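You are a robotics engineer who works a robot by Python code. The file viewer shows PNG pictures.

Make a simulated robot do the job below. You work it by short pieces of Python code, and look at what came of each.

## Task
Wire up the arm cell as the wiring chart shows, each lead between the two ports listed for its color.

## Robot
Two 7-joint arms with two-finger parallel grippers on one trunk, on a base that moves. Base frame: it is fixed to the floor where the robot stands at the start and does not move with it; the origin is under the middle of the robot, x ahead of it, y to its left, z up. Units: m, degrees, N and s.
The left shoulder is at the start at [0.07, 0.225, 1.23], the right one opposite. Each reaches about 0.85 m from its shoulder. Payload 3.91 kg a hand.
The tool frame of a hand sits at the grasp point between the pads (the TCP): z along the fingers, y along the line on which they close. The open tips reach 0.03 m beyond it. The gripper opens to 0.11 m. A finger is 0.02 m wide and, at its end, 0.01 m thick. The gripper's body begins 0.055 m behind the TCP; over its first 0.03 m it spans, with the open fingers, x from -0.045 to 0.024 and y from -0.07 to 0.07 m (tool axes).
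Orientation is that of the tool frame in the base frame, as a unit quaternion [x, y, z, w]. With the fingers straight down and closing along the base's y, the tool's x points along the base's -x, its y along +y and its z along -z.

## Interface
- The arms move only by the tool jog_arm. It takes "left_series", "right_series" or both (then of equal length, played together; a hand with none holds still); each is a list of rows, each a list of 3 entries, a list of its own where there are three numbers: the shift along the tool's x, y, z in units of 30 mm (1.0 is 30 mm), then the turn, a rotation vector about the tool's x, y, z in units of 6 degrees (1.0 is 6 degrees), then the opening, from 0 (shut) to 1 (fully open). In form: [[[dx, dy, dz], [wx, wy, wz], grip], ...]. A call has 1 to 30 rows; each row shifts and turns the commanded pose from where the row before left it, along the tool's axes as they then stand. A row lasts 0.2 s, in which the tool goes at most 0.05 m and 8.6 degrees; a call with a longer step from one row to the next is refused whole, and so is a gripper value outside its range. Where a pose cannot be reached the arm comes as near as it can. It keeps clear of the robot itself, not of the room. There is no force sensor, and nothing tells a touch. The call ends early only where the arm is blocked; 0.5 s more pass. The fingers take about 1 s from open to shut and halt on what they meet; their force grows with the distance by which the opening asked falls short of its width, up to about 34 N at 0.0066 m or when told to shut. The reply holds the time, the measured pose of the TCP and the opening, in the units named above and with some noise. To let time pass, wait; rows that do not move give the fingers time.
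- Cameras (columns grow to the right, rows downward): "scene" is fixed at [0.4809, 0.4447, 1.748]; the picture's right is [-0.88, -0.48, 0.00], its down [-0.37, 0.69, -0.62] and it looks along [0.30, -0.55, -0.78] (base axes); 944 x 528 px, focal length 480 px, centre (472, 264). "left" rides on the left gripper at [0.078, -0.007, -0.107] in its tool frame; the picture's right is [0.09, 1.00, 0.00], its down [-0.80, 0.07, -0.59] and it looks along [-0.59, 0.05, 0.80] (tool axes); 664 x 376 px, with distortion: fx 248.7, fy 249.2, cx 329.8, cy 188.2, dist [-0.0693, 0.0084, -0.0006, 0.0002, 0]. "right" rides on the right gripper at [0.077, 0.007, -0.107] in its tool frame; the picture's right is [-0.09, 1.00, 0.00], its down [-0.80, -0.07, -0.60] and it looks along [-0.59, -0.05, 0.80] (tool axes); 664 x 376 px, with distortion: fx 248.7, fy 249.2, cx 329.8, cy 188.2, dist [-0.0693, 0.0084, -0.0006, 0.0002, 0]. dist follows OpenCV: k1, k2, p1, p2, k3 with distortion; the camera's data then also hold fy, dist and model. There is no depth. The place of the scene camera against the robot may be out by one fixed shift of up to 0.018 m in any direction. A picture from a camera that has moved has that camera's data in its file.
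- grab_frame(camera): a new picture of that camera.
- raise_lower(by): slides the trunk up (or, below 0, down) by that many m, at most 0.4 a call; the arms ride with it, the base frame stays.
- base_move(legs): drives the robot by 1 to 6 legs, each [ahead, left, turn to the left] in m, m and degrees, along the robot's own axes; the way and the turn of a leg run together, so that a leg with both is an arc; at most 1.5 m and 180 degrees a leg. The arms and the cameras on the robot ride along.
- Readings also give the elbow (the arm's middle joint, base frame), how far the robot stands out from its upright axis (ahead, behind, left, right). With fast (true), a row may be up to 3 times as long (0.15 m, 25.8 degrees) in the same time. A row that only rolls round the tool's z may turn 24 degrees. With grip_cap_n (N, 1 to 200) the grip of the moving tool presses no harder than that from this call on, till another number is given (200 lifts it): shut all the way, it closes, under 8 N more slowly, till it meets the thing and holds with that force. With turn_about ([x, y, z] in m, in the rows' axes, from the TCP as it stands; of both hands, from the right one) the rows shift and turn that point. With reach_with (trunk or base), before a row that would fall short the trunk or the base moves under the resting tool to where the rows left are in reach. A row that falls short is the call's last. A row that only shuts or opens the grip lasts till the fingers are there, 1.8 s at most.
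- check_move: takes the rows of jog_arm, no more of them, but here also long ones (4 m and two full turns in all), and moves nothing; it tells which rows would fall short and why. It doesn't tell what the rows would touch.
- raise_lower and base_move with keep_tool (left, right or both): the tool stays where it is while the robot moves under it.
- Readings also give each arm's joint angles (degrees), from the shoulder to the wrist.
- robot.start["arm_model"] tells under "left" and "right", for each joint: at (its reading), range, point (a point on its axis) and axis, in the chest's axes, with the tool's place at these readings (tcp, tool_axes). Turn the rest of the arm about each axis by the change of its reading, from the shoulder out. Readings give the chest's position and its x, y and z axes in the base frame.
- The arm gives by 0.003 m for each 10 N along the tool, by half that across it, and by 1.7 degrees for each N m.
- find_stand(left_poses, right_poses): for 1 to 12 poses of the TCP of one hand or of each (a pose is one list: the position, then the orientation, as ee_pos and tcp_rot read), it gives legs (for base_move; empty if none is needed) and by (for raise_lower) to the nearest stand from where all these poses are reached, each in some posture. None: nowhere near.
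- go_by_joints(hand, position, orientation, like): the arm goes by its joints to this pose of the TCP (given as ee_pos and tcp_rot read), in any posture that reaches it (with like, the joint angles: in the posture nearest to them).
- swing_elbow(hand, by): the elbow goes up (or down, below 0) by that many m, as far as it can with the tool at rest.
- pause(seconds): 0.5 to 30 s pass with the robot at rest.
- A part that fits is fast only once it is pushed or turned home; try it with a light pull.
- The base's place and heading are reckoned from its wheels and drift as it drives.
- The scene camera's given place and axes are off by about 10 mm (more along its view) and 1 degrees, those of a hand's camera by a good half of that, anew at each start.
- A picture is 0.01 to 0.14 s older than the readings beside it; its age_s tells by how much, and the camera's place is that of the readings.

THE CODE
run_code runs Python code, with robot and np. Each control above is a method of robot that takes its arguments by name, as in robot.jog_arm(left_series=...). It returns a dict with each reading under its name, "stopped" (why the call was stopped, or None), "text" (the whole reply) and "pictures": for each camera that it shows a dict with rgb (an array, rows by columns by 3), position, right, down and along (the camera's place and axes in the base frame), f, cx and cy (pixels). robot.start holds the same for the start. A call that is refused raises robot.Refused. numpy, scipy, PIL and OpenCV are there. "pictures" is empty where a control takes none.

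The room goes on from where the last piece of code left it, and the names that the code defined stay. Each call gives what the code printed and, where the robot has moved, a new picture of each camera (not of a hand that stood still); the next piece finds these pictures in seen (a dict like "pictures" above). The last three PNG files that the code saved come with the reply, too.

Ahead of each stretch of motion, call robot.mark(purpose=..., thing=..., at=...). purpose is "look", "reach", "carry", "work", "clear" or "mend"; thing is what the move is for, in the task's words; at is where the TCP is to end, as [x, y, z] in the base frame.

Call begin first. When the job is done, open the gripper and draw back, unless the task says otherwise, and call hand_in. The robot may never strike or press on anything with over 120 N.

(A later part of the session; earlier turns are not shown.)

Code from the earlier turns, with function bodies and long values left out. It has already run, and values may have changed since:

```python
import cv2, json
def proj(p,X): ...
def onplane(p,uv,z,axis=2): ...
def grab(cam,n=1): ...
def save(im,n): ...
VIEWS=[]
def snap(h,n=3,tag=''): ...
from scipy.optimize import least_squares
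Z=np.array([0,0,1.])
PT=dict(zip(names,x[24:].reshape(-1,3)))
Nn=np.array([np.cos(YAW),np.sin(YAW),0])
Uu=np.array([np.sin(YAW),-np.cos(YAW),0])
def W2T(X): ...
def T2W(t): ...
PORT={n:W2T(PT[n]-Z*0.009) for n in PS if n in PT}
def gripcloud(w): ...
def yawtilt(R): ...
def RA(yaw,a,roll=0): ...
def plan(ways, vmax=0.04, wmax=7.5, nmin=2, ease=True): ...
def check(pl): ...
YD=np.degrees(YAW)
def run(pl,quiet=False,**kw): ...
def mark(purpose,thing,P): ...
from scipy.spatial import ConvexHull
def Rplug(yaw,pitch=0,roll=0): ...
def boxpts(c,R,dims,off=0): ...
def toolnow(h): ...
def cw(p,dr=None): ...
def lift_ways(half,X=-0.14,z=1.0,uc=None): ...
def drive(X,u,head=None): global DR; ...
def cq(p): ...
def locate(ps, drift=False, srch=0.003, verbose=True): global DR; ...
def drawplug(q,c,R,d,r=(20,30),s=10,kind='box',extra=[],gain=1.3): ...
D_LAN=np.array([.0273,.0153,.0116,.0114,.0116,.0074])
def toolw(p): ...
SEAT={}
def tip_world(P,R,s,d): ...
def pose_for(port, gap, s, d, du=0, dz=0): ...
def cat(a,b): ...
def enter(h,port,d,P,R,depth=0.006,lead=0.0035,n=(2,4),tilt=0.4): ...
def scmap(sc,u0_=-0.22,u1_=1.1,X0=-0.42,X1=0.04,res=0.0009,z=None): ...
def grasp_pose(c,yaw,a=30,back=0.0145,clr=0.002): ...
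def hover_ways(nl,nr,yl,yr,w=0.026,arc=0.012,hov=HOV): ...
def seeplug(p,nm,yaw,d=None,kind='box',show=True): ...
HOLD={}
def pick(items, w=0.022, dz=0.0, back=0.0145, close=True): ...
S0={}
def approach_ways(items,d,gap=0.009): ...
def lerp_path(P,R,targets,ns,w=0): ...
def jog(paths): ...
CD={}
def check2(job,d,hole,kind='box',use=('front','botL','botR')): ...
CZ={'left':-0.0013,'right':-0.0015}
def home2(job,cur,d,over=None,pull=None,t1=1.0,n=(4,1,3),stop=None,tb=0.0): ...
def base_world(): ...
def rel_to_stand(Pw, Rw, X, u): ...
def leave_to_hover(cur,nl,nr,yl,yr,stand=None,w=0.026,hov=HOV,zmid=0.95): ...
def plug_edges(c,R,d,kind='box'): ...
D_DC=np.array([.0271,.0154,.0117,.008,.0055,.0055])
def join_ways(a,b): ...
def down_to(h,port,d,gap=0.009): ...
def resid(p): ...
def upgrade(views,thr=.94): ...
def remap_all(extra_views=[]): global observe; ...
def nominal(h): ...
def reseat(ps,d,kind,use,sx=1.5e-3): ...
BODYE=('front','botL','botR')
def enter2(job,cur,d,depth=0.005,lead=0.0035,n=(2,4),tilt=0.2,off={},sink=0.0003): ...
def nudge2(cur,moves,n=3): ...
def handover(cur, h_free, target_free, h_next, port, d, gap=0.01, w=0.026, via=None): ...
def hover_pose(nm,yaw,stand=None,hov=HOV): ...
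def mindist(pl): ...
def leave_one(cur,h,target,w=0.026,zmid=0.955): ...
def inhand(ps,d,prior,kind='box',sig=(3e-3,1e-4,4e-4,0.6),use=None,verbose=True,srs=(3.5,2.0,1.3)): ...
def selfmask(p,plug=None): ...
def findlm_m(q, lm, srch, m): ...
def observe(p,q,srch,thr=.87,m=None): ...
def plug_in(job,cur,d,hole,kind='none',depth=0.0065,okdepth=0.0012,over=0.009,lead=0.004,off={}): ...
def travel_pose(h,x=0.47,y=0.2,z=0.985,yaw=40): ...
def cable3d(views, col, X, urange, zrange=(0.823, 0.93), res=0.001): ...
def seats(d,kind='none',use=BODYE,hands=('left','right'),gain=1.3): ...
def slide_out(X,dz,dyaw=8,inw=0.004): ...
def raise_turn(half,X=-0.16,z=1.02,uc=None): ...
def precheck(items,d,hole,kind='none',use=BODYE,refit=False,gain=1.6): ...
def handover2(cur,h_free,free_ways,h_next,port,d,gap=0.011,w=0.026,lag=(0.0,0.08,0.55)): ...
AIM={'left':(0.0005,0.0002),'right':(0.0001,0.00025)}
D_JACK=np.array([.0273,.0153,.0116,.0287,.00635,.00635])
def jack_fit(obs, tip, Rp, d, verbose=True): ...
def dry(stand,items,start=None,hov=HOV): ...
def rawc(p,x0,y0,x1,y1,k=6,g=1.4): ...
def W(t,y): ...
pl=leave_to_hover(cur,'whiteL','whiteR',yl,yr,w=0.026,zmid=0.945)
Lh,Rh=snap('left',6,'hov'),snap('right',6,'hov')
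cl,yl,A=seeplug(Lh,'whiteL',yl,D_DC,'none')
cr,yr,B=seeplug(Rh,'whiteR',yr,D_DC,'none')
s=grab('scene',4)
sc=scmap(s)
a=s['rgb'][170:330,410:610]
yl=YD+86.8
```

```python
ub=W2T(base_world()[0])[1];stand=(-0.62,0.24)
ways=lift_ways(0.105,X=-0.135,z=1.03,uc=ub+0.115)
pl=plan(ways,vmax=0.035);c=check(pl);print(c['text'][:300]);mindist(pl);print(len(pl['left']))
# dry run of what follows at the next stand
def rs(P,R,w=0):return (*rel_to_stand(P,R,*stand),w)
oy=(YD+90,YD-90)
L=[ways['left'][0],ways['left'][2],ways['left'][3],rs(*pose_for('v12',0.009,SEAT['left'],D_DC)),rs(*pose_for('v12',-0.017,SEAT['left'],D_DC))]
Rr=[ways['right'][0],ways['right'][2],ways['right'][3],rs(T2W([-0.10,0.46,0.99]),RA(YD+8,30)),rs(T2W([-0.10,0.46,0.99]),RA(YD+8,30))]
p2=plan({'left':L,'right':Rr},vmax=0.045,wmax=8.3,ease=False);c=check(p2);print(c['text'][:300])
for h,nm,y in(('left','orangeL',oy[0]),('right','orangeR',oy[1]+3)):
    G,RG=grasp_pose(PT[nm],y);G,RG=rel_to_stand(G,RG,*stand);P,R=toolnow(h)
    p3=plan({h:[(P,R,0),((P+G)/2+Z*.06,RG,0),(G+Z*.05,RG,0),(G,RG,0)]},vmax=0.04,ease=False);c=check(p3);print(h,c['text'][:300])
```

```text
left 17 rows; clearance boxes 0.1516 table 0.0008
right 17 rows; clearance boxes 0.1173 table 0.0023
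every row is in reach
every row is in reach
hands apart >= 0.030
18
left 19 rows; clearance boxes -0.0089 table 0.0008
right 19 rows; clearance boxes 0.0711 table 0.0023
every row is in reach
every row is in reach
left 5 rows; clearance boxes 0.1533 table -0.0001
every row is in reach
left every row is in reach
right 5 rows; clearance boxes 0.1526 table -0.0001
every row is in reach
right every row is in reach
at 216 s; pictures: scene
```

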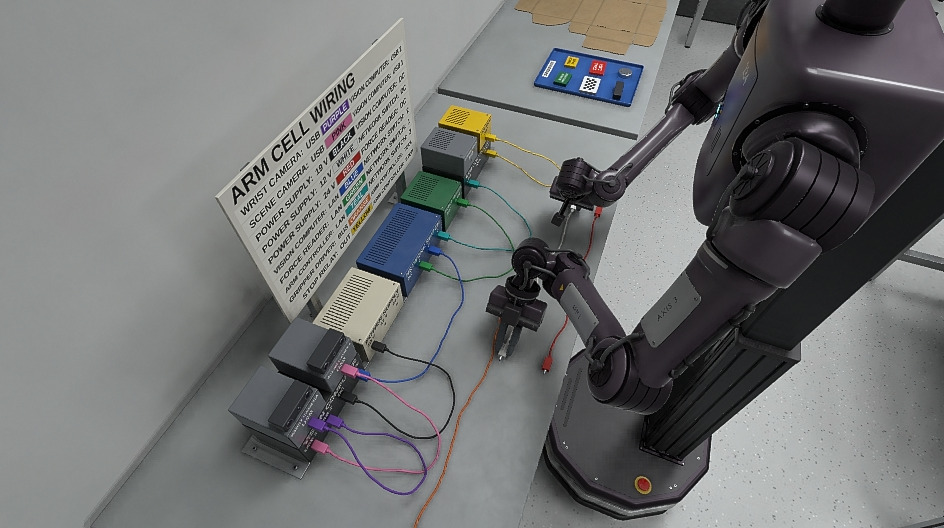

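```python
a=W2T(ways['left'][2][0]);ways['left'][2]=(T2W([a[0],0.425,0.975]),RA(YD+40,30),0)
a=W2T(ways['right'][2][0]);ways['right'][2]=(T2W([a[0],0.77,0.975]),RA(YD-44,30),0)
pl=plan(ways,vmax=0.035);c=check(pl);print(c['text'][:300]);mindist(pl);print(len(pl['left']));assert 'every row' in c['text']
mark('carry','white lead to power supply 12 V',pose_for('v12',0.009,SEAT['left'],D_DC)[0]);r=run(pl)
r=drive(*stand)
Lp,Rp_=snap('left',6,'mid'),snap('right',6,'mid');locate([Lp,Rp_],drift=True,srch=0.02)
```

```text
left 17 rows; clearance boxes 0.1524 table 0.0008
right 17 rows; clearance boxes 0.1173 table 0.0023
every row is in reach
every row is in reach
hands apart >= 0.066
18
left T [-0.1353  0.5514  1.0284] err mm [-0.3  0.5 -1.6] ypr [ 7.43 29.75 -0.17] w 0.0151 q [21.9, 12.3, -59.2, 103.5, 28.8, -88.5, 31.3]
right T [-0.1355  0.7608  1.0266] err mm [-0.5 -0.  -3.4] ypr [ 7.21 29.91  0.23] w 0.0147 q [-9.9, -0.8, -2.8, 120.2, 13.8, -80.0, -11.7]
base None [0.2946, 0.0366, 5.6] [-0.6203  0.2292  0.    ]
loc left 34 rms px 0.09 nudge mm [-0.  -0.1  0. ] deg [ 0.09  0.03 -0.01] DR [-0.0232 -0.002   0.0306]
loc right 50 rms px 0.08 nudge mm [ 0.   0.1 -0.1] deg [-0.02  0.01  0.02] DR [-0.0232 -0.002   0.0306]
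at 222 s; pictures: scene, right, left
```

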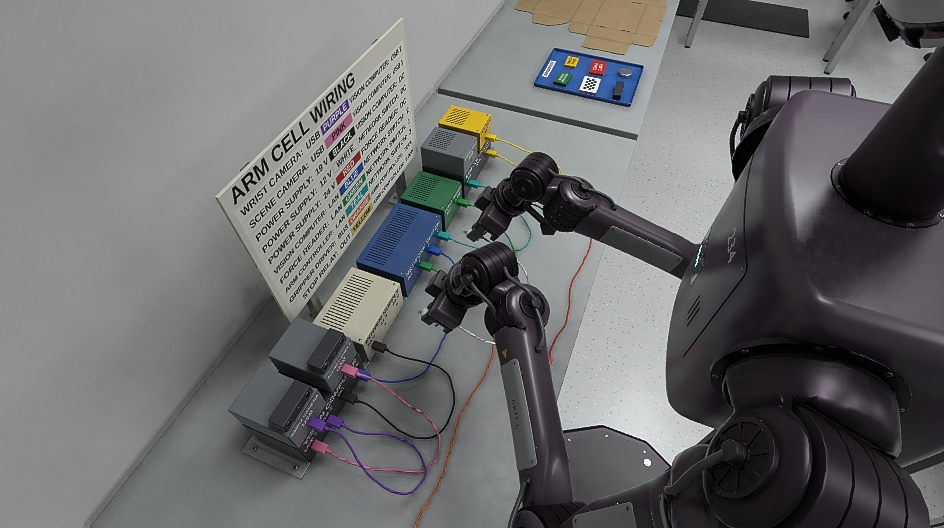

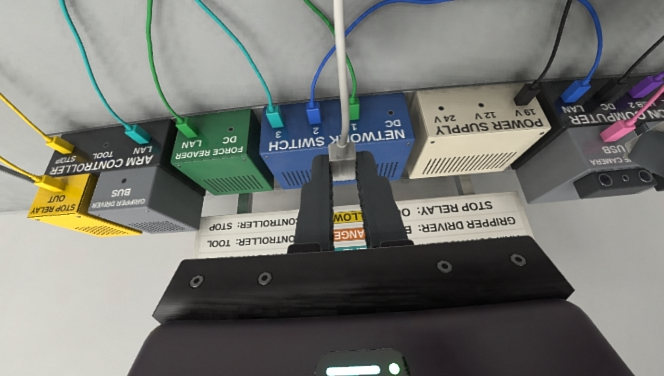

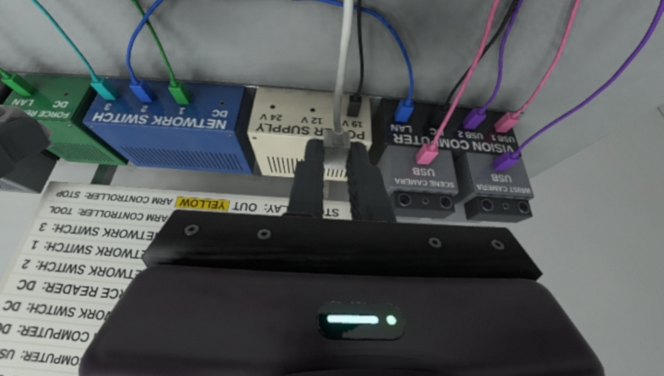

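```python
for p in (Lp,Rp_):inhand([p],D_DC,S0[p['hand']],kind='none',use=BODYE,sig=(6e-4,1e-4,3e-4,0.3))
print(W2T(toolw(Lp)[0]),W2T(toolw(Rp_)[0]),W2T(base_world()[0]))
ways=approach_ways({'left':(Lp,'v12')},D_DC);pl=plan(ways,vmax=0.035);c=check(pl);print(c['text'][:200])
Pr,Rr=toolnow('right');mindist({'left':pl['left'],'right':[(Pr,Rr,0.015)]*len(pl['left'])});assert 'every row' in c['text']
mark('carry','white plug to power supply 12 V',pl['left'][-1][0]);r=run(pl)
JOB={'left':'v12'};cur=precheck(JOB,D_DC,'dc',kind='none')
```

```text
seat mm [ 13.16   0.   -26.42] pitch -0.05 [('front', -0.01), ('botL', -0.04)]
seat mm [ 13.66   0.   -27.31] pitch -0.03 [('front', -0.23), ('botL', 0.19), ('botR', 0.31)]
[-0.1386  0.246   1.0289] [-0.1395  0.4561  1.0275] [-0.6232  0.2339  0.    ]
left 7 rows; clearance boxes 0.0199 table 0.0344
every row is in reach
every row is in reach
hands apart >= 0.060
left T [-0.0442  0.2685  0.8895] err mm [-0.6  1.2  1.7] ypr [ 7.45 29.83 -0.07] w 0.0151 q [23.4, -5.3, -45.3, 61.3, 16.5, -59.2, 30.8]
loc left 17 rms px 0.08 nudge mm [ 1.1  1.1 -0.7] deg [-0.03  0.05 -0.02] DR 
seat mm [ 13.13  -0.   -26.38] pitch 0.13 [('front', -0.48), ('botL', 0.72), ('botR', 0.03)]
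left v12 tip-port mm [-8.53  0.2   0.65] yaw,tilt,roll [ 0.25 -0.22 -0.09] seat change [ 0.13 -0.    0.1   0.18]
lean 3.2
at 225 s; pictures: scene, left, pre.png
```

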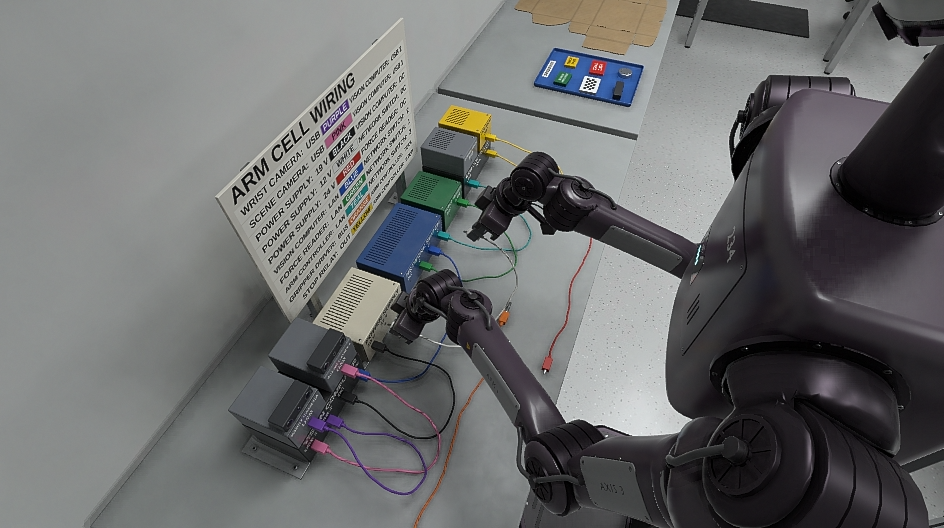

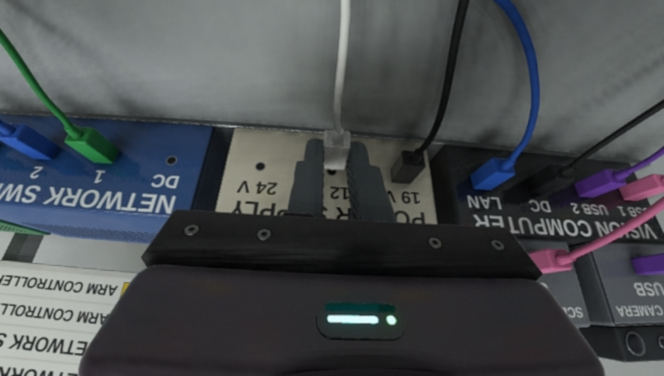

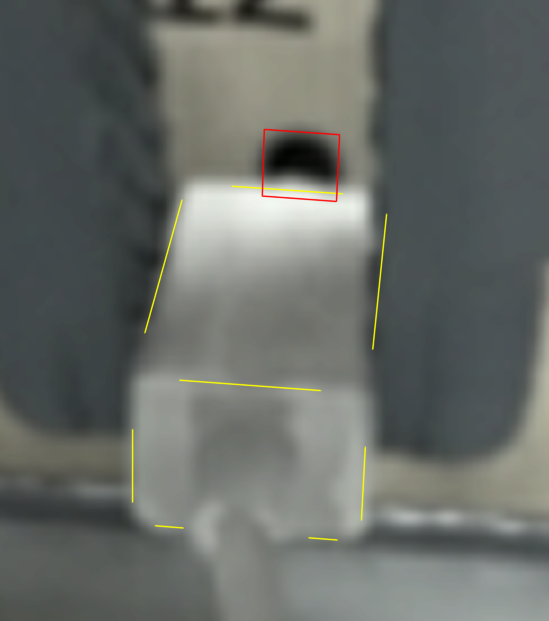

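```python
SEAT['left']=np.array([0.0131,0,-0.02645,0.0])
cur=plug_in(JOB,cur,D_DC,'dc',kind='none',depth=0.006,off=AIM)
```

```text
left v12 tip-port mm [1.63 0.18 0.37] cmd 6.0 yaw,tilt,roll [-0.17  0.25  0.44] seat change mm [-0.19  0.2 ] pitch 1.2 lm 15
lean 1.1 t 226.4
left v12 tip-port mm [6.48 0.23 0.42] cmd 5.2 yaw,tilt,roll [0.06 0.25 0.29] seat change mm [-0.22  0.2 ] pitch 1.2 lm 17
lean 3.5 t 228.2
at 228 s; pictures: scene, left, a.png
```

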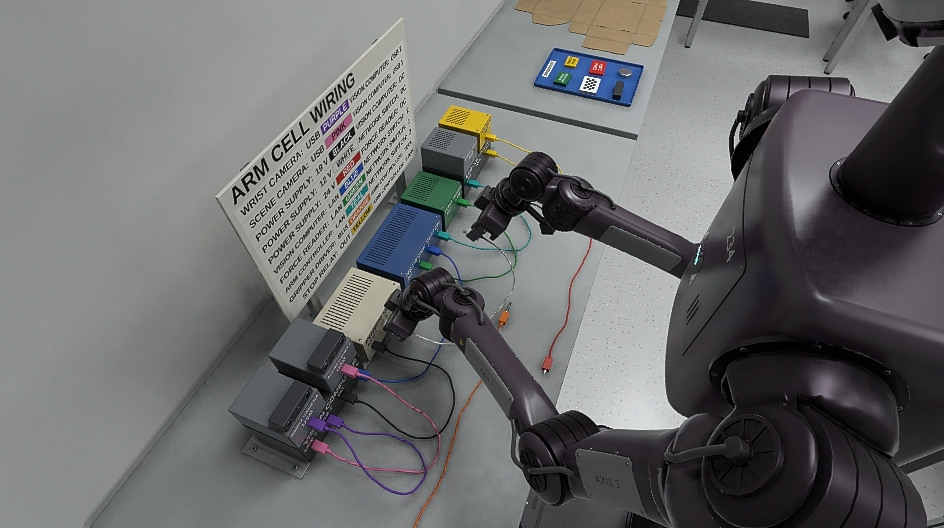

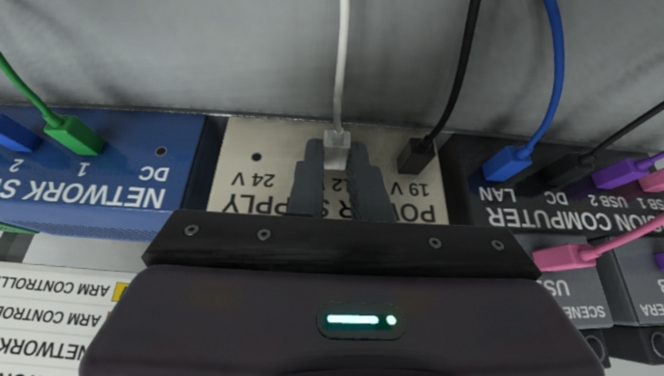

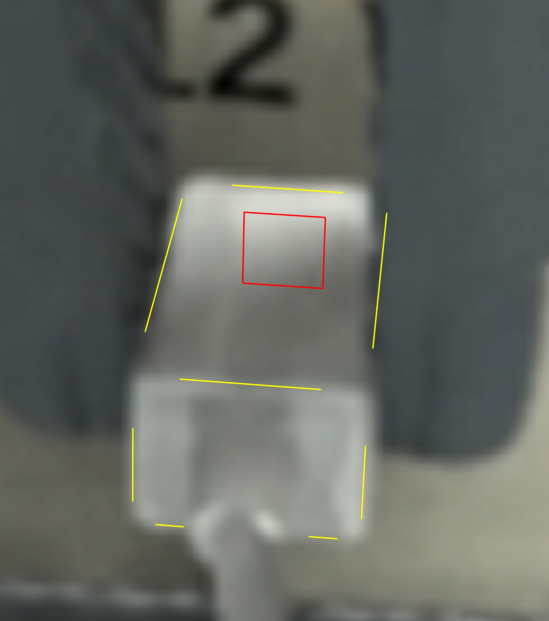

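```python
o=snap('right',10,'side');locate([o]);q=cq(o)
def portzoom(q,port,d,k=14,half=(24,20),gain=1.4,gap=0.0):
    c=T2W(PORT[port]+[-d[0]/2-gap,0,0]);R=Rplug(YD)
    return drawplug(q,c,R,d,half,k,kind='none',gain=gain)
save(np.hstack([portzoom(q,'v12',D_DC),portzoom(q,'v19',D_DC,gain=2.5)]),'a.png');save(o['rgb'],'b.png')
for v in VIEWS:
    pass
print(CD,CZ)
```

```text
loc right 36 rms px 0.07 nudge mm [ 0.4 -0.4  0.5] deg [ 0.   -0.07  0.  ] DR 
{'left': (np.float64(0.0052), 0.0), 'right': (np.float64(0.008), 0.0)} {'left': 0.00041999999999999996, 'right': 0.0005099999999999999}
at 228 s; pictures: a.png, b.png
```

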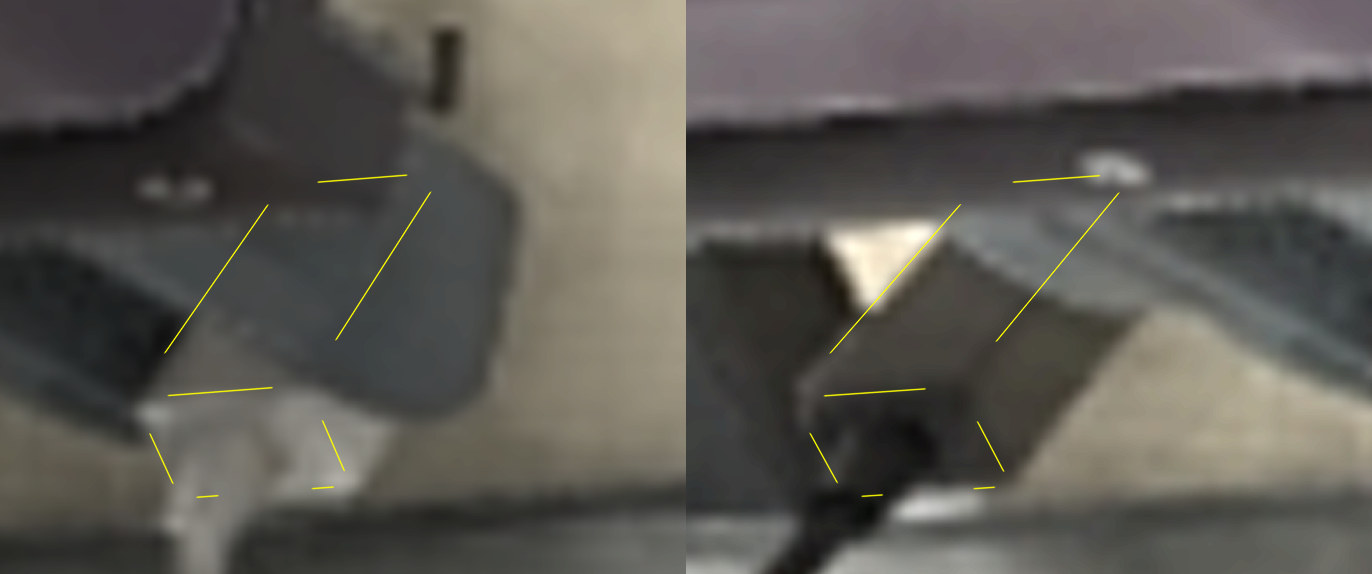

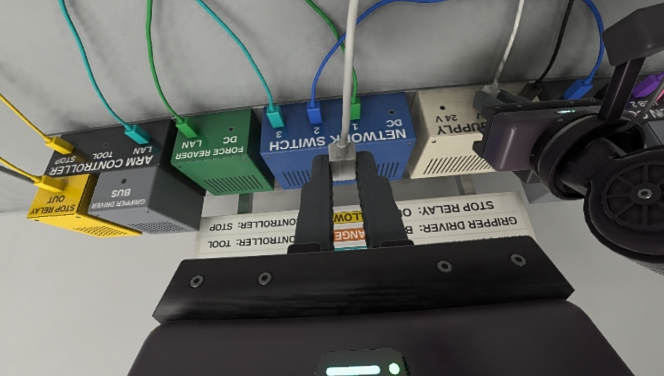

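```python
mark('work','white plug into power supply 12 V',pose_for('v12',-D_DC[3],SEAT['left'],D_DC)[0])
r=home2(JOB,cur,D_DC,over=0.012,pull=0.0038,t1=1.5,tb=0.1,n=(4,1,3));cur=check2(JOB,D_DC,'dc','none')
o2=snap('right',10,'side');locate([o2]);q2=cq(o2)
save(np.hstack([portzoom(q,'v12',D_DC),portzoom(q2,'v12',D_DC)]),'b.png')
```

```text
left v12 tip-port mm [6.45 0.21 0.44] cmd 4.2 yaw,tilt,roll [0.01 0.36 0.38] seat change mm [-0.21  0.2 ] pitch 1.2 lm 17
lean 4.3 t 230.1
loc right 36 rms px 0.06 nudge mm [ 0.5 -0.3  0.5] deg [ 0.   -0.06  0.01] DR
at 230 s; pictures: scene, a.png, b.png
```

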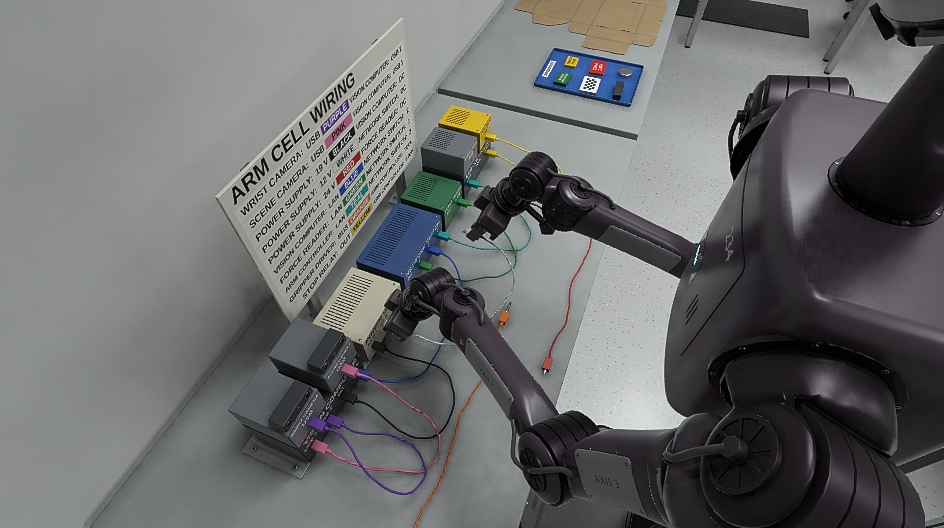

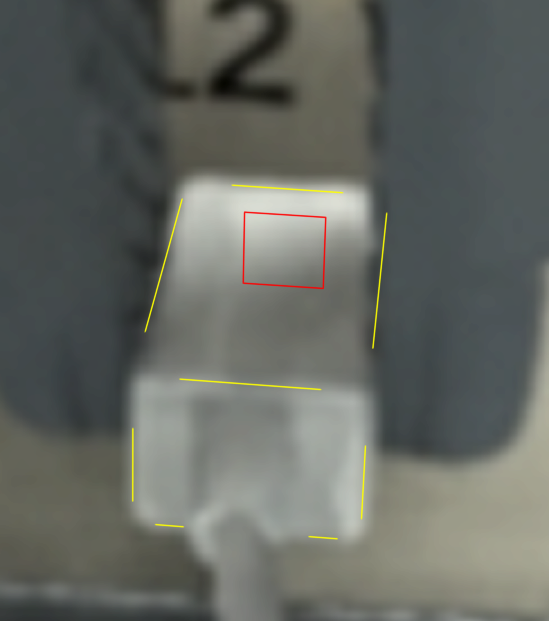

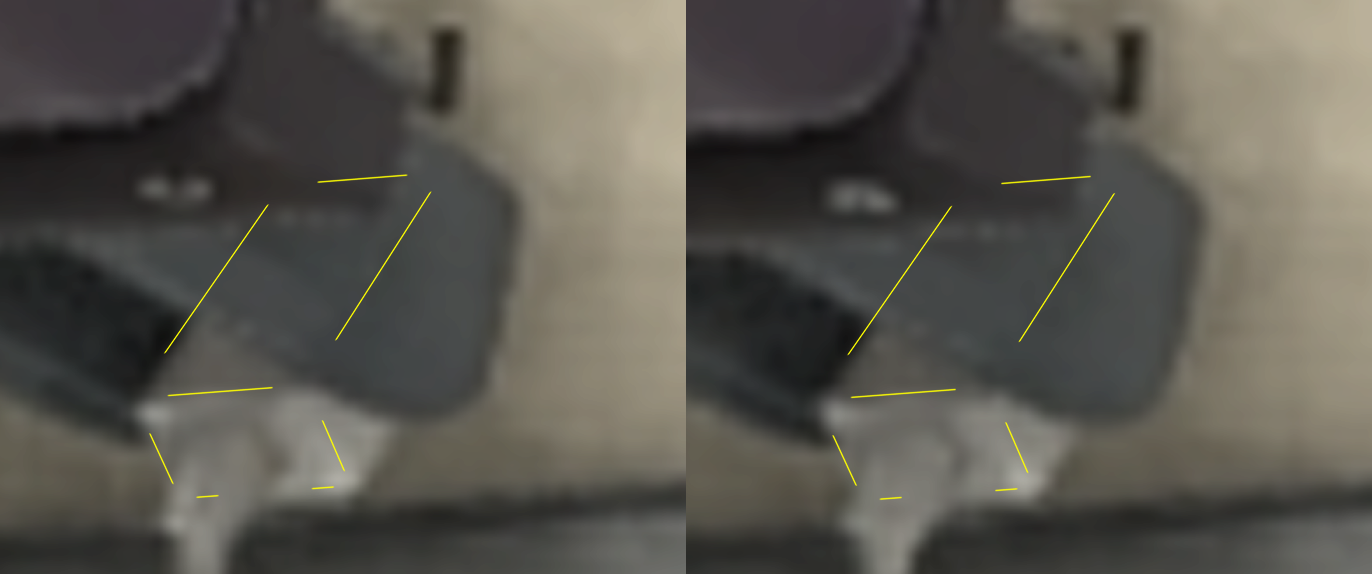

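```python
SEAT['right']=np.array([0.0138,0,-0.0274,-0.05]);S0['right']=SEAT['right'].copy()
print(W2T(PT['orangeL']),W2T(PT['orangeR']))
ylo=YD+90;H,RH=hover_pose('orangeL',ylo)
fw=[(T2W([-0.115,0.20,0.972]),RA(YD+22,30)),(T2W([-0.195,0.045,0.958]),RA(YD+62,30)),(H,RH)]
pl=handover2(cur,'left',fw,'right','ndc',D_DC,gap=0.009,lag=(0.0,0.35))
c=check(pl);print(c['text'][:300]);mindist(pl)
for a,b in zip(pl['left'],pl['right']):print(W2T(a[0]).round(3),round(yawtilt(a[1])[0]-YD),W2T(b[0]).round(3),round(yawtilt(b[1])[0]-YD))
```

```text
[-0.2242 -0.0767  0.8276] [-0.2251  0.3941  0.8278]
loc right 36 rms px 0.06 nudge mm [ 0.5 -0.3  0.5] deg [ 0.   -0.06  0.01] DR 
left 17 rows; clearance boxes 0.0074 table 0.0345
right 17 rows; clearance boxes 0.0207 table 0.0353
every row is in reach
every row is in reach
hands apart >= 0.062
[-0.031  0.268  0.888] 0 [-0.137  0.457  1.026] 0
[-0.031  0.268  0.888] 0 [-0.137  0.457  1.026] 0
[-0.04   0.269  0.904] 0 [-0.137  0.457  1.026] 0
[-0.057  0.266  0.928] 0 [-0.137  0.457  1.026] 0
[-0.077  0.25   0.948] 5 [-0.131  0.451  1.018] 0
[-0.096  0.226  0.965] 14 [-0.12   0.442  1.004] 0
[-0.114  0.201  0.972] 22 [-0.11   0.433  0.991] 0
[-0.13   0.177  0.972] 28 [-0.101  0.425  0.98 ] 0
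[-0.146  0.152  0.97 ] 35 [-0.091  0.415  0.968] 0
[-0.16   0.125  0.968] 42 [-0.081  0.405  0.956] 0
[-0.173  0.098  0.965] 49 [-0.072  0.396  0.945] 0
[-0.185  0.07   0.962] 56 [-0.064  0.39   0.933] 0
[-0.195  0.044  0.958] 62 [-0.058  0.387  0.923] 0
[-0.204  0.018  0.95 ] 69 [-0.054  0.387  0.914] 0
[-0.212 -0.008  0.938] 76 [-0.05   0.387  0.905] 0
[-0.218 -0.034  0.922] 83 [-0.047  0.387  0.897] 0
[-0.223 -0.053  0.91 ] 88 [-0.045  0.387  0.891] 0
[-0.224 -0.062  0.903] 90 [-0.044  0.387  0.889] 0
at 230 s; pictures: scene
```

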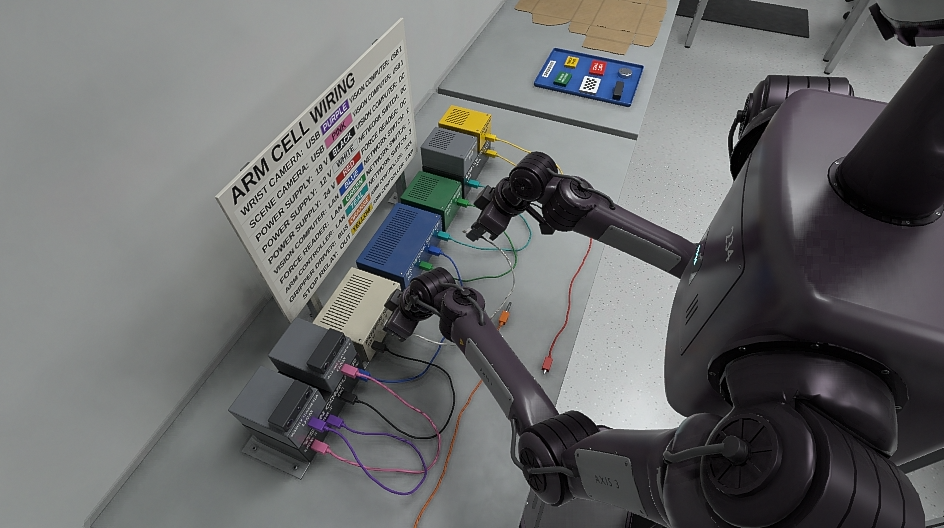

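```python
mark('carry','white plug to network switch DC',pl['right'][-1][0]);r=run(pl)
JOB={'right':'ndc'};cur=precheck(JOB,D_DC,'dc',kind='none')
q=cq(cur['right'][0]);save(np.hstack([portzoom(q,'v12',D_DC,k=10,half=(34,26)),portzoom(q,'v19',D_DC,k=10,half=(34,26),gain=2.2)]),'a.png')
```

```text
left T [-0.2195 -0.0629  0.9012] err mm [ 4.7 -0.7 -2.2] ypr [96.88 29.39  0.14] w 0.0258 q [13.7, 35.1, -56.7, 92.9, 67.6, -103.5, 71.7]
right T [-0.0462  0.3858  0.8897] err mm [-1.8 -1.4  0.9] ypr [ 6.95 29.9   0.06] w 0.0147 q [6.0, -4.0, -9.8, 80.8, 13.9, -56.8, -4.0]
loc right 23 rms px 0.06 nudge mm [ 0.6  0.2 -0.3] deg [0.08 0.01 0.06] DR 
seat mm [ 13.32   0.   -27.39] pitch 0.21 [('front', -0.53), ('botL', 0.55), ('botR', 0.29)]
right ndc tip-port mm [-10.28  -1.67   0.43] yaw,tilt,roll [-0.16 -0.11  0.14] seat change [-0.48  0.    0.01  0.26]
lean 3.3
at 235 s; pictures: scene, right, left, pre.png, a.png
```

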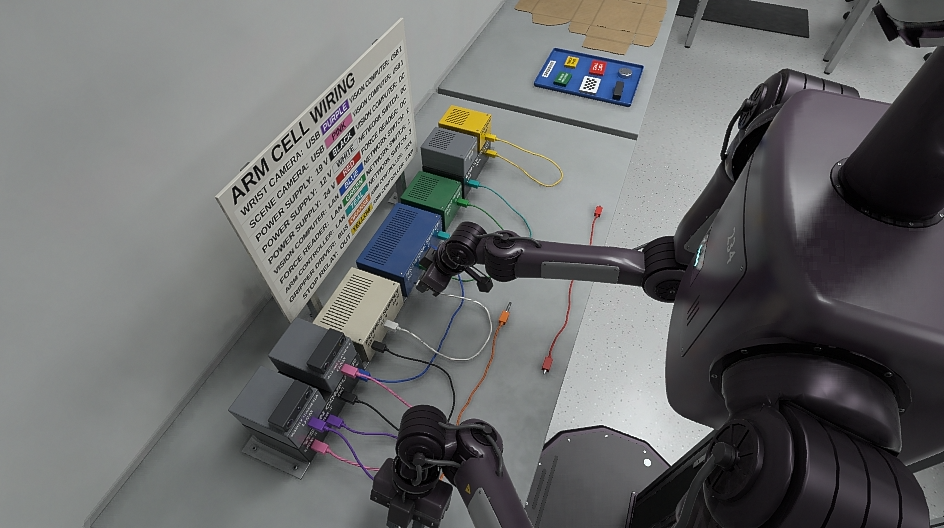

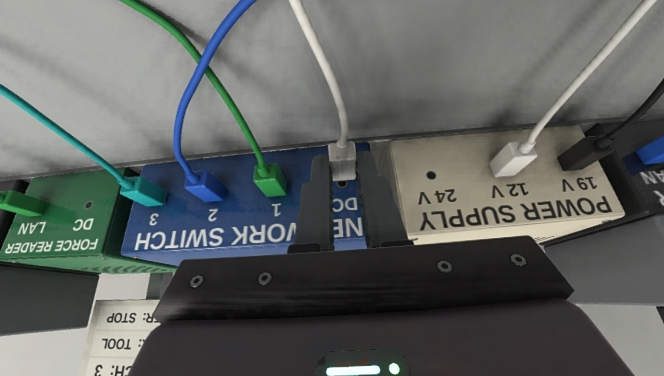

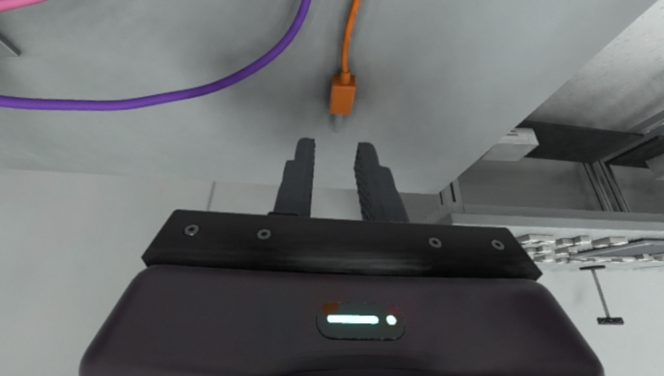

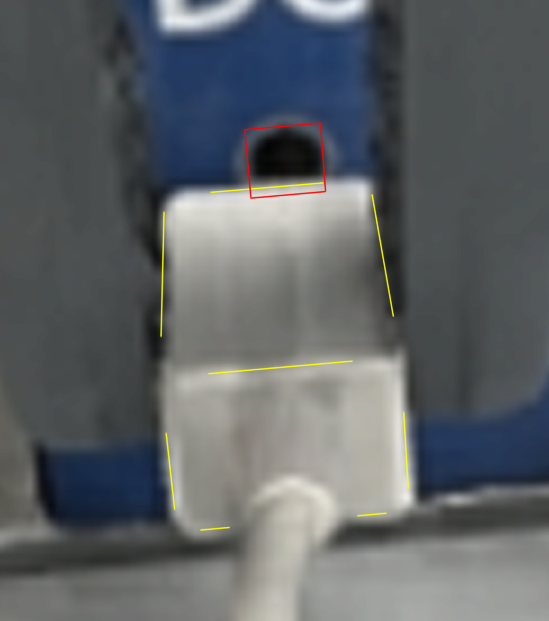

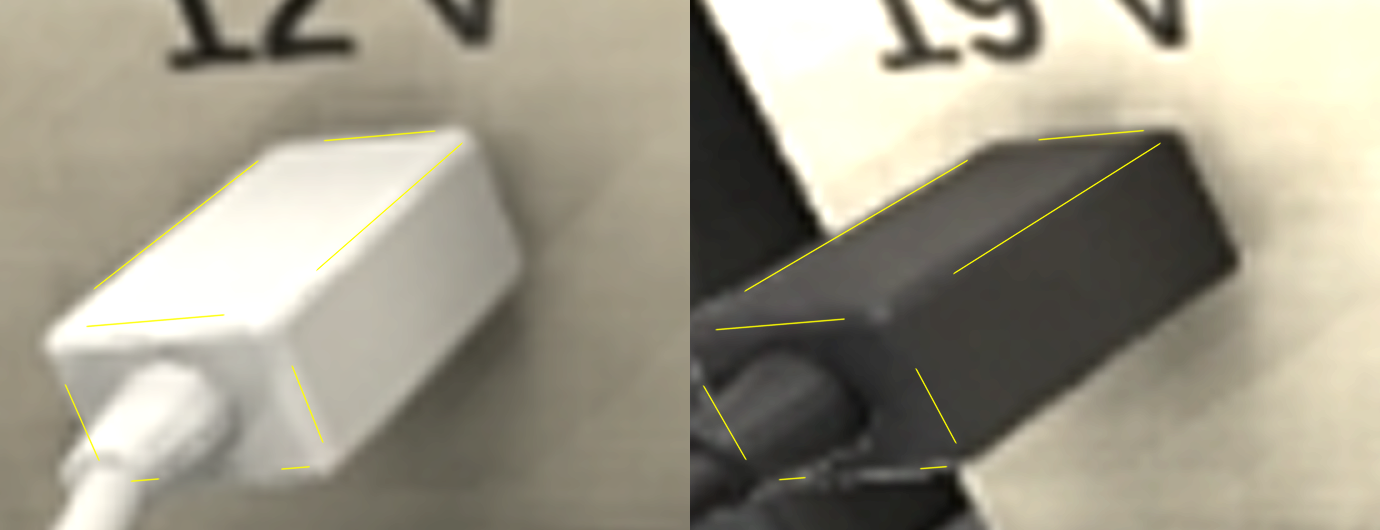

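```python
SEAT['right']=np.array([0.0136,0,-0.0274,0.0]);p=cur['right'][0];P,R=toolw(p);cur['right']=(p,P,R,*tip_world(P,R,SEAT['right'],D_DC))
cur=plug_in(JOB,cur,D_DC,'dc',kind='none',depth=0.006,over=0.0105,off=AIM)
```

```text
right ndc tip-port mm [ 1.5  -0.06  0.55] cmd 6.0 yaw,tilt,roll [ 0.31  0.21 -0.2 ] seat change mm [-0.45  0.16] pitch 1.3 lm 20
lean 1.7 t 236.7
right ndc tip-port mm [ 7.05 -0.03  0.56] cmd 5.2 yaw,tilt,roll [ 0.27  0.16 -0.22] seat change mm [-0.47  0.16] pitch 1.3 lm 20
lean 4.3 t 238.6
at 239 s; pictures: scene, right, a.png
```

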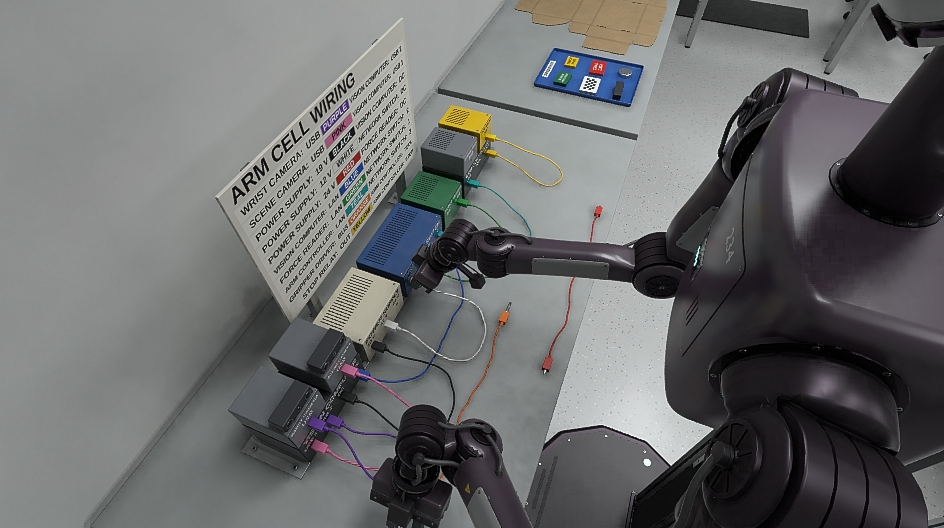

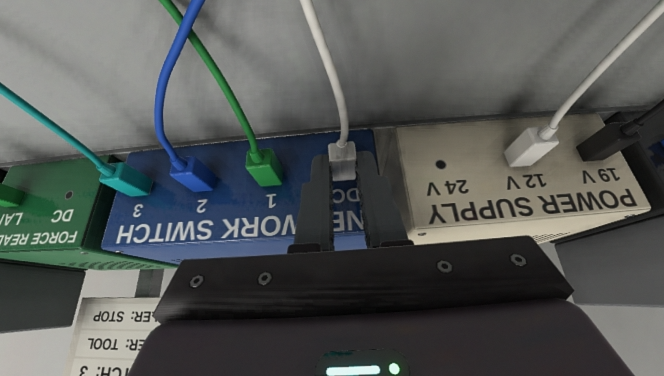

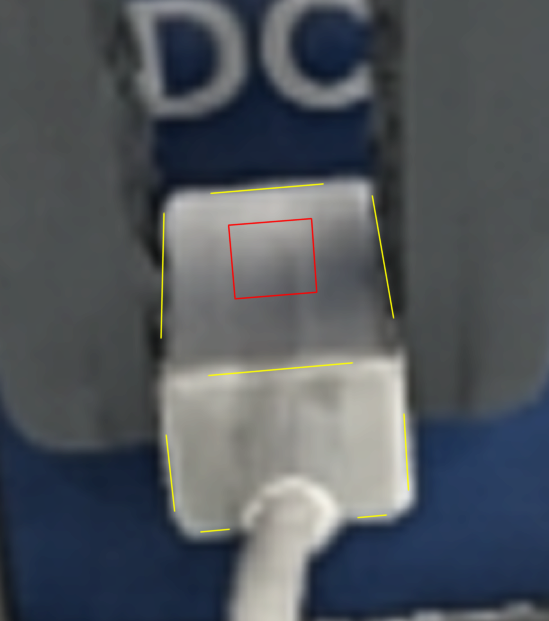

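```python
def gapfit(q,port,d,show=False,sr=2.0,verbose=True):
    # outline of a plugged body: gap to the face (mm), pitch, and the outline's bias (px)
    im=q['rgb'].astype(np.float32)
    def corners(z):
        R=Rplug(YD+z[3],z[1]);f=R[:,0];c=T2W(PORT[port])-f*(d[0]/2+z[0]/1e3)+Uu*z[4]/1e3+Z*z[5]/1e3
        return proj(q,boxpts(c,R,d[:3]))
    z=np.zeros(6)
    for it in range(4):
        c=corners(z);hv=ConvexHull(c).vertices;cen=c.mean(0);M=[]
        rel=proj(q,[T2W(PORT[port])-Nn*(d[0]+t)-Z*t*.3 for t in np.linspace(0,0.02,10)]);mpp=np.linalg.norm(T2W(PORT[port])-q['position'])/q['f']
        for i,j in zip(hv,np.roll(hv,-1)):
            e=c[j]-c[i];l=np.linalg.norm(e);n=np.array([e[1],-e[0]])/l
            if n@(c[i]-cen)<0:n=-n
            if l<4:continue
            for t in np.linspace(2/l,1-2/l,max(2,int(l))):
                s=c[i]+t*e
                if np.min(np.linalg.norm(rel-s,axis=1))<0.004/mpp+1:continue
                o=np.arange(-sr-.5,sr+.51,.1);v=cv2.remap(im,(s[0]+o*n[0]).astype(np.float32)[None],(s[1]+o*n[1]).astype(np.float32)[None],cv2.INTER_CUBIC)[0]
                g=np.linalg.norm(v[:-10]-v[10:],axis=1);g=np.convolve(g,np.ones(5)/5,'same');b=g.argmax()
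                if g[b]<10 or b<3 or b>len(g)-4:continue
                M.append((i,j,s+n*o[b+5],np.sign(n@np.array([e[1],-e[0]]))))
        if len(M)<8:return None
        I=np.array([m[0] for m in M]);J=np.array([m[1] for m in M]);Pp=np.array([m[2] for m in M]);Sg=np.array([m[3] for m in M])
        def res(y):
            c=corners(y);e=c[J]-c[I];e/=np.linalg.norm(e,axis=1,keepdims=True)
            return np.r_[(Sg*((Pp-c[I])[:,0]*e[:,1]-(Pp-c[I])[:,1]*e[:,0])-y[2])/.6,y/[3,1.0,.4,1.0,.15,.15]]
        so=least_squares(res,z,loss='soft_l1',f_scale=.6);z=so.x
    if verbose:print(port,'gap %.2f mm pitch %.1f bias %.2f yaw %.1f du %.2f dz %.2f'%tuple(z),len(M),'rms %.2f'%(np.std(so.fun[:-6])*.6))
    return z
o=snap('right',10,'side');locate([o]);q=cq(o)
for qq in (q,cq(VIEWS[[i for i,v in enumerate(VIEWS) if v['tag']=='pre'][-1]])):
    for port,d in(('v12',D_DC),('v19',D_DC),('n1',D_LAN),('n2',D_LAN),('n3',D_LAN)):gapfit(qq,port,d)
save(np.hstack([portzoom(q,'v12',D_DC,k=9,half=(38,28),gain=1.2),portzoom(q,'n1',D_LAN,k=9,half=(38,28),gain=1.6)]),'a.png')
```

```text
loc right 20 rms px 0.07 nudge mm [ 0.1  0.8 -0.6] deg [-0.04  0.03  0.01] DR 
v12 gap 0.52 mm pitch 1.0 bias 0.09 yaw 0.8 du -0.11 dz 0.13 127 rms 0.18
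v19 gap 0.55 mm pitch 0.4 bias 0.18 yaw 0.1 du -0.09 dz 0.21 147 rms 0.49
n1 gap 0.62 mm pitch 0.0 bias 0.29 yaw -0.3 du 0.32 dz 0.08 91 rms 0.27
n2 gap -0.24 mm pitch 0.4 bias 0.08 yaw 0.3 du 0.01 dz 0.02 94 rms 0.38
n3 gap 0.94 mm pitch 0.2 bias 0.33 yaw 1.2 du 0.01 dz 0.01 113 rms 0.42
v12 gap 0.65 mm pitch 0.6 bias 0.08 yaw 1.2 du -0.06 dz 0.06 114 rms 0.25
v19 gap 0.67 mm pitch 0.2 bias 0.23 yaw -0.7 du -0.04 dz 0.15 122 rms 0.39
n1 gap 0.14 mm pitch 0.6 bias 0.18 yaw 0.6 du 0.24 dz 0.09 88 rms 0.28
n2 gap -0.19 mm pitch 0.2 bias 0.08 yaw 0.3 du 0.01 dz 0.02 68 rms 0.21
n3 gap 1.00 mm pitch -0.0 bias 0.32 yaw 0.5 du 0.01 dz -0.01 97 rms 0.37
at 239 s; pictures: a.png
```

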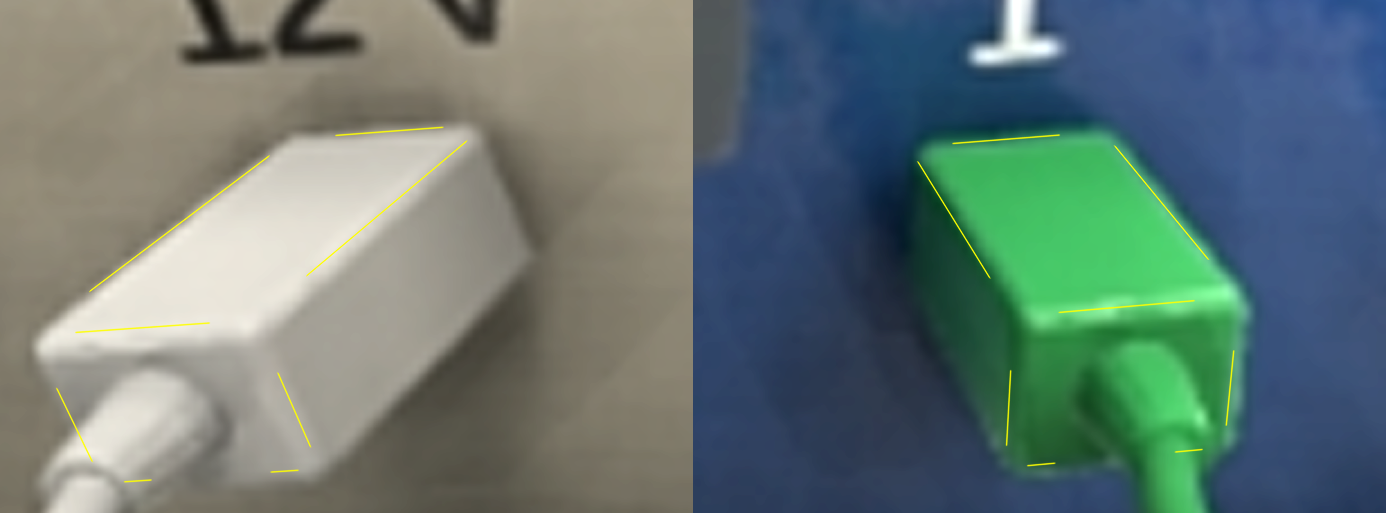

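```python
TIPLEN=0.03
yro=YD-87
pl=leave_one(cur,'right',hover_pose('orangeR',yro),zmid=0.945);c=check(pl);print(c['text'][:300]);assert 'every row' in c['text']
Pl,Rl=toolnow('left');mindist({'right':pl['right'],'left':[(Pl,Rl,0.026)]*len(pl['right'])})
mark('reach','orange lead plugs',grasp_pose(PT['orangeR'],yro)[0]);r=run(pl)
Lh,Rh=snap('left',6,'hov'),snap('right',6,'hov');locate([Lh,Rh])
cl,yl,A=seeplug(Lh,'orangeL',ylo,D_JACK,'none');cr,yr,B=seeplug(Rh,'orangeR',yro,D_JACK,'none');save(np.hstack([A,B]),'a.png')
```

```text
right 18 rows; clearance boxes 0.0071 table 0.0357
every row is in reach
every row is in reach
hands apart >= 0.119
right T [-0.2258  0.3798  0.9044] err mm [0.1 0.2 1. ] ypr [-80.07  30.05   0.05] w 0.0258 q [29.7, 22.5, -81.2, 87.8, 62.5, -115.0, 92.6]
loc left 0 rms px 0.00 nudge mm [0. 0. 0.] deg [0. 0. 0.] DR 
loc right 7 rms px 0.07 nudge mm [ 0.4 -0.3  0.2] deg [-0.02 -0.03  0.05] DR 
orangeL sil [-0.2236 -0.0761  0.8269] 90.3 0.37 edges [-0.2237 -0.0761  0.8269] 91.1 rms 0.34 7
orangeR sil [-0.2228  0.3958  0.8269] -91.0 0.36 edges [-0.2225  0.3958  0.8269] -89.0 rms 0.19 7
at 243 s; pictures: scene, right, a.png
```

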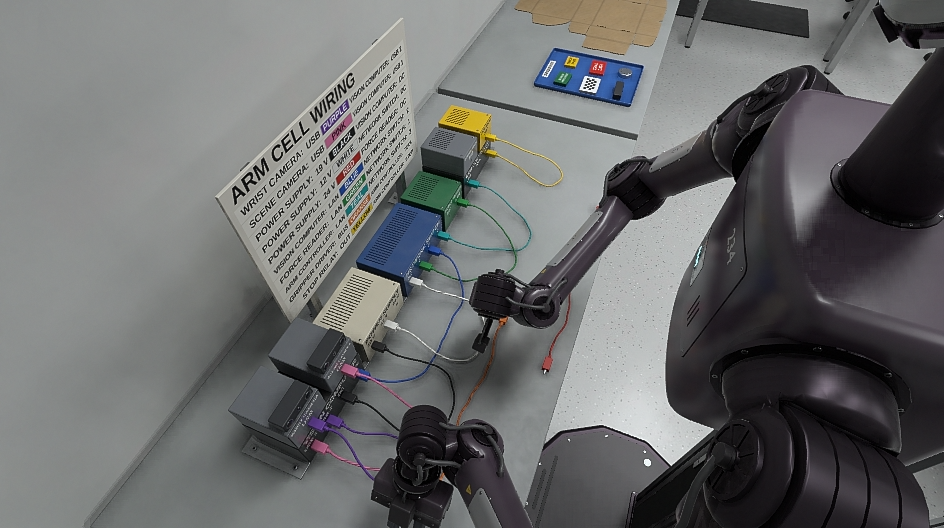

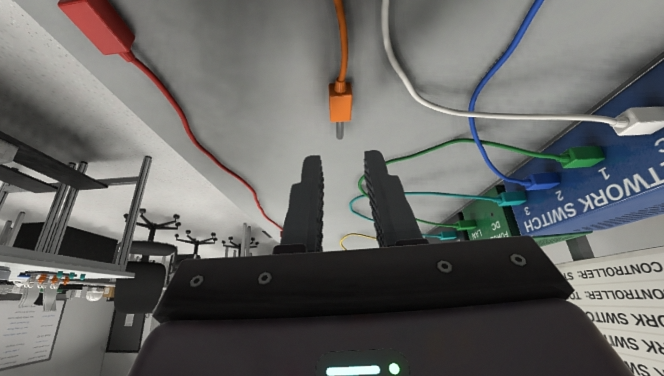

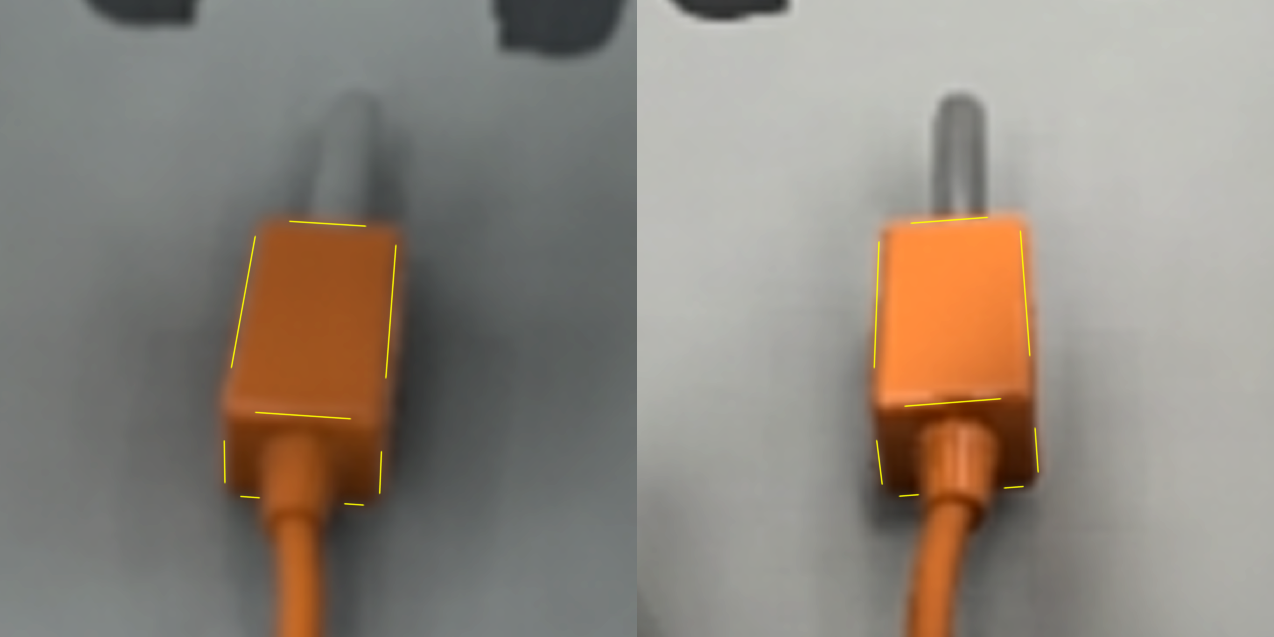

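```python
s0=cw(grab('scene',3));old=[v for v in VIEWS if v['hand']=='left' and v['tag']=='mid'][-1]
from scipy.spatial.distance import cdist
G,RG=grasp_pose(cl,yl);cloud=gripcloud(0.022)@RG.T+G
for X in(-0.10,-0.125,-0.15,-0.17,-0.185):
    pt,sc_=cable3d([cq(Lh),cq(old)] if X>-0.11 else [cq(Lh),s0],'purple',X,(-0.09,0.02),(0.823,0.93));print(pt.round(3),round(float(sc_),3),'clear %.3f'%cdist([T2W(pt)],cloud).min())
q=cq(Lh)
for uv in[(305,0),(290,35),(260,65),(220,86),(150,102)]:
    ray=[W2T(onplane(q,np.array(uv,float),z)).round(3) for z in(0.823,0.85,0.875)];print(uv,ray,[round(cdist([T2W(a)],cloud).min(),3) for a in ray])
```

```text
[-0.1   -0.016  0.901] 0.07 clear 0.054
[-0.125 -0.014  0.902] 0.053 clear 0.031
[-0.15  -0.025  0.883] 0.003 clear 0.013
[-0.17   0.     0.906] 0.002 clear 0.019
[-0.185  0.013  0.914] 0.002 clear 0.012
(305, 0) [array([-0.198, -0.015,  0.823]), array([-0.201, -0.001,  0.85 ]), array([-0.203,  0.013,  0.875])] [np.float64(0.045), np.float64(0.043), np.float64(0.034)]
Traceback (most recent call last):
  File "code130", line 8, in <module>
    ray=[W2T(onplane(q,np.array(uv,float),z)).round(3) for z in(0.823,0.85,0.875)];print(uv,ray,[round(cdist([T2W(a)],cloud).min(),3) for a in ray])
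             ~~~~~~~^^^^^^^^^^^^^^^^^^^^^^^^
  File "code2", line 27, in onplane
    v=ray(p,uv); v2=np.atleast_2d(v)
TypeError: 'list' object is not callable
at 243 s; pictures: none, as the robot has not moved
```

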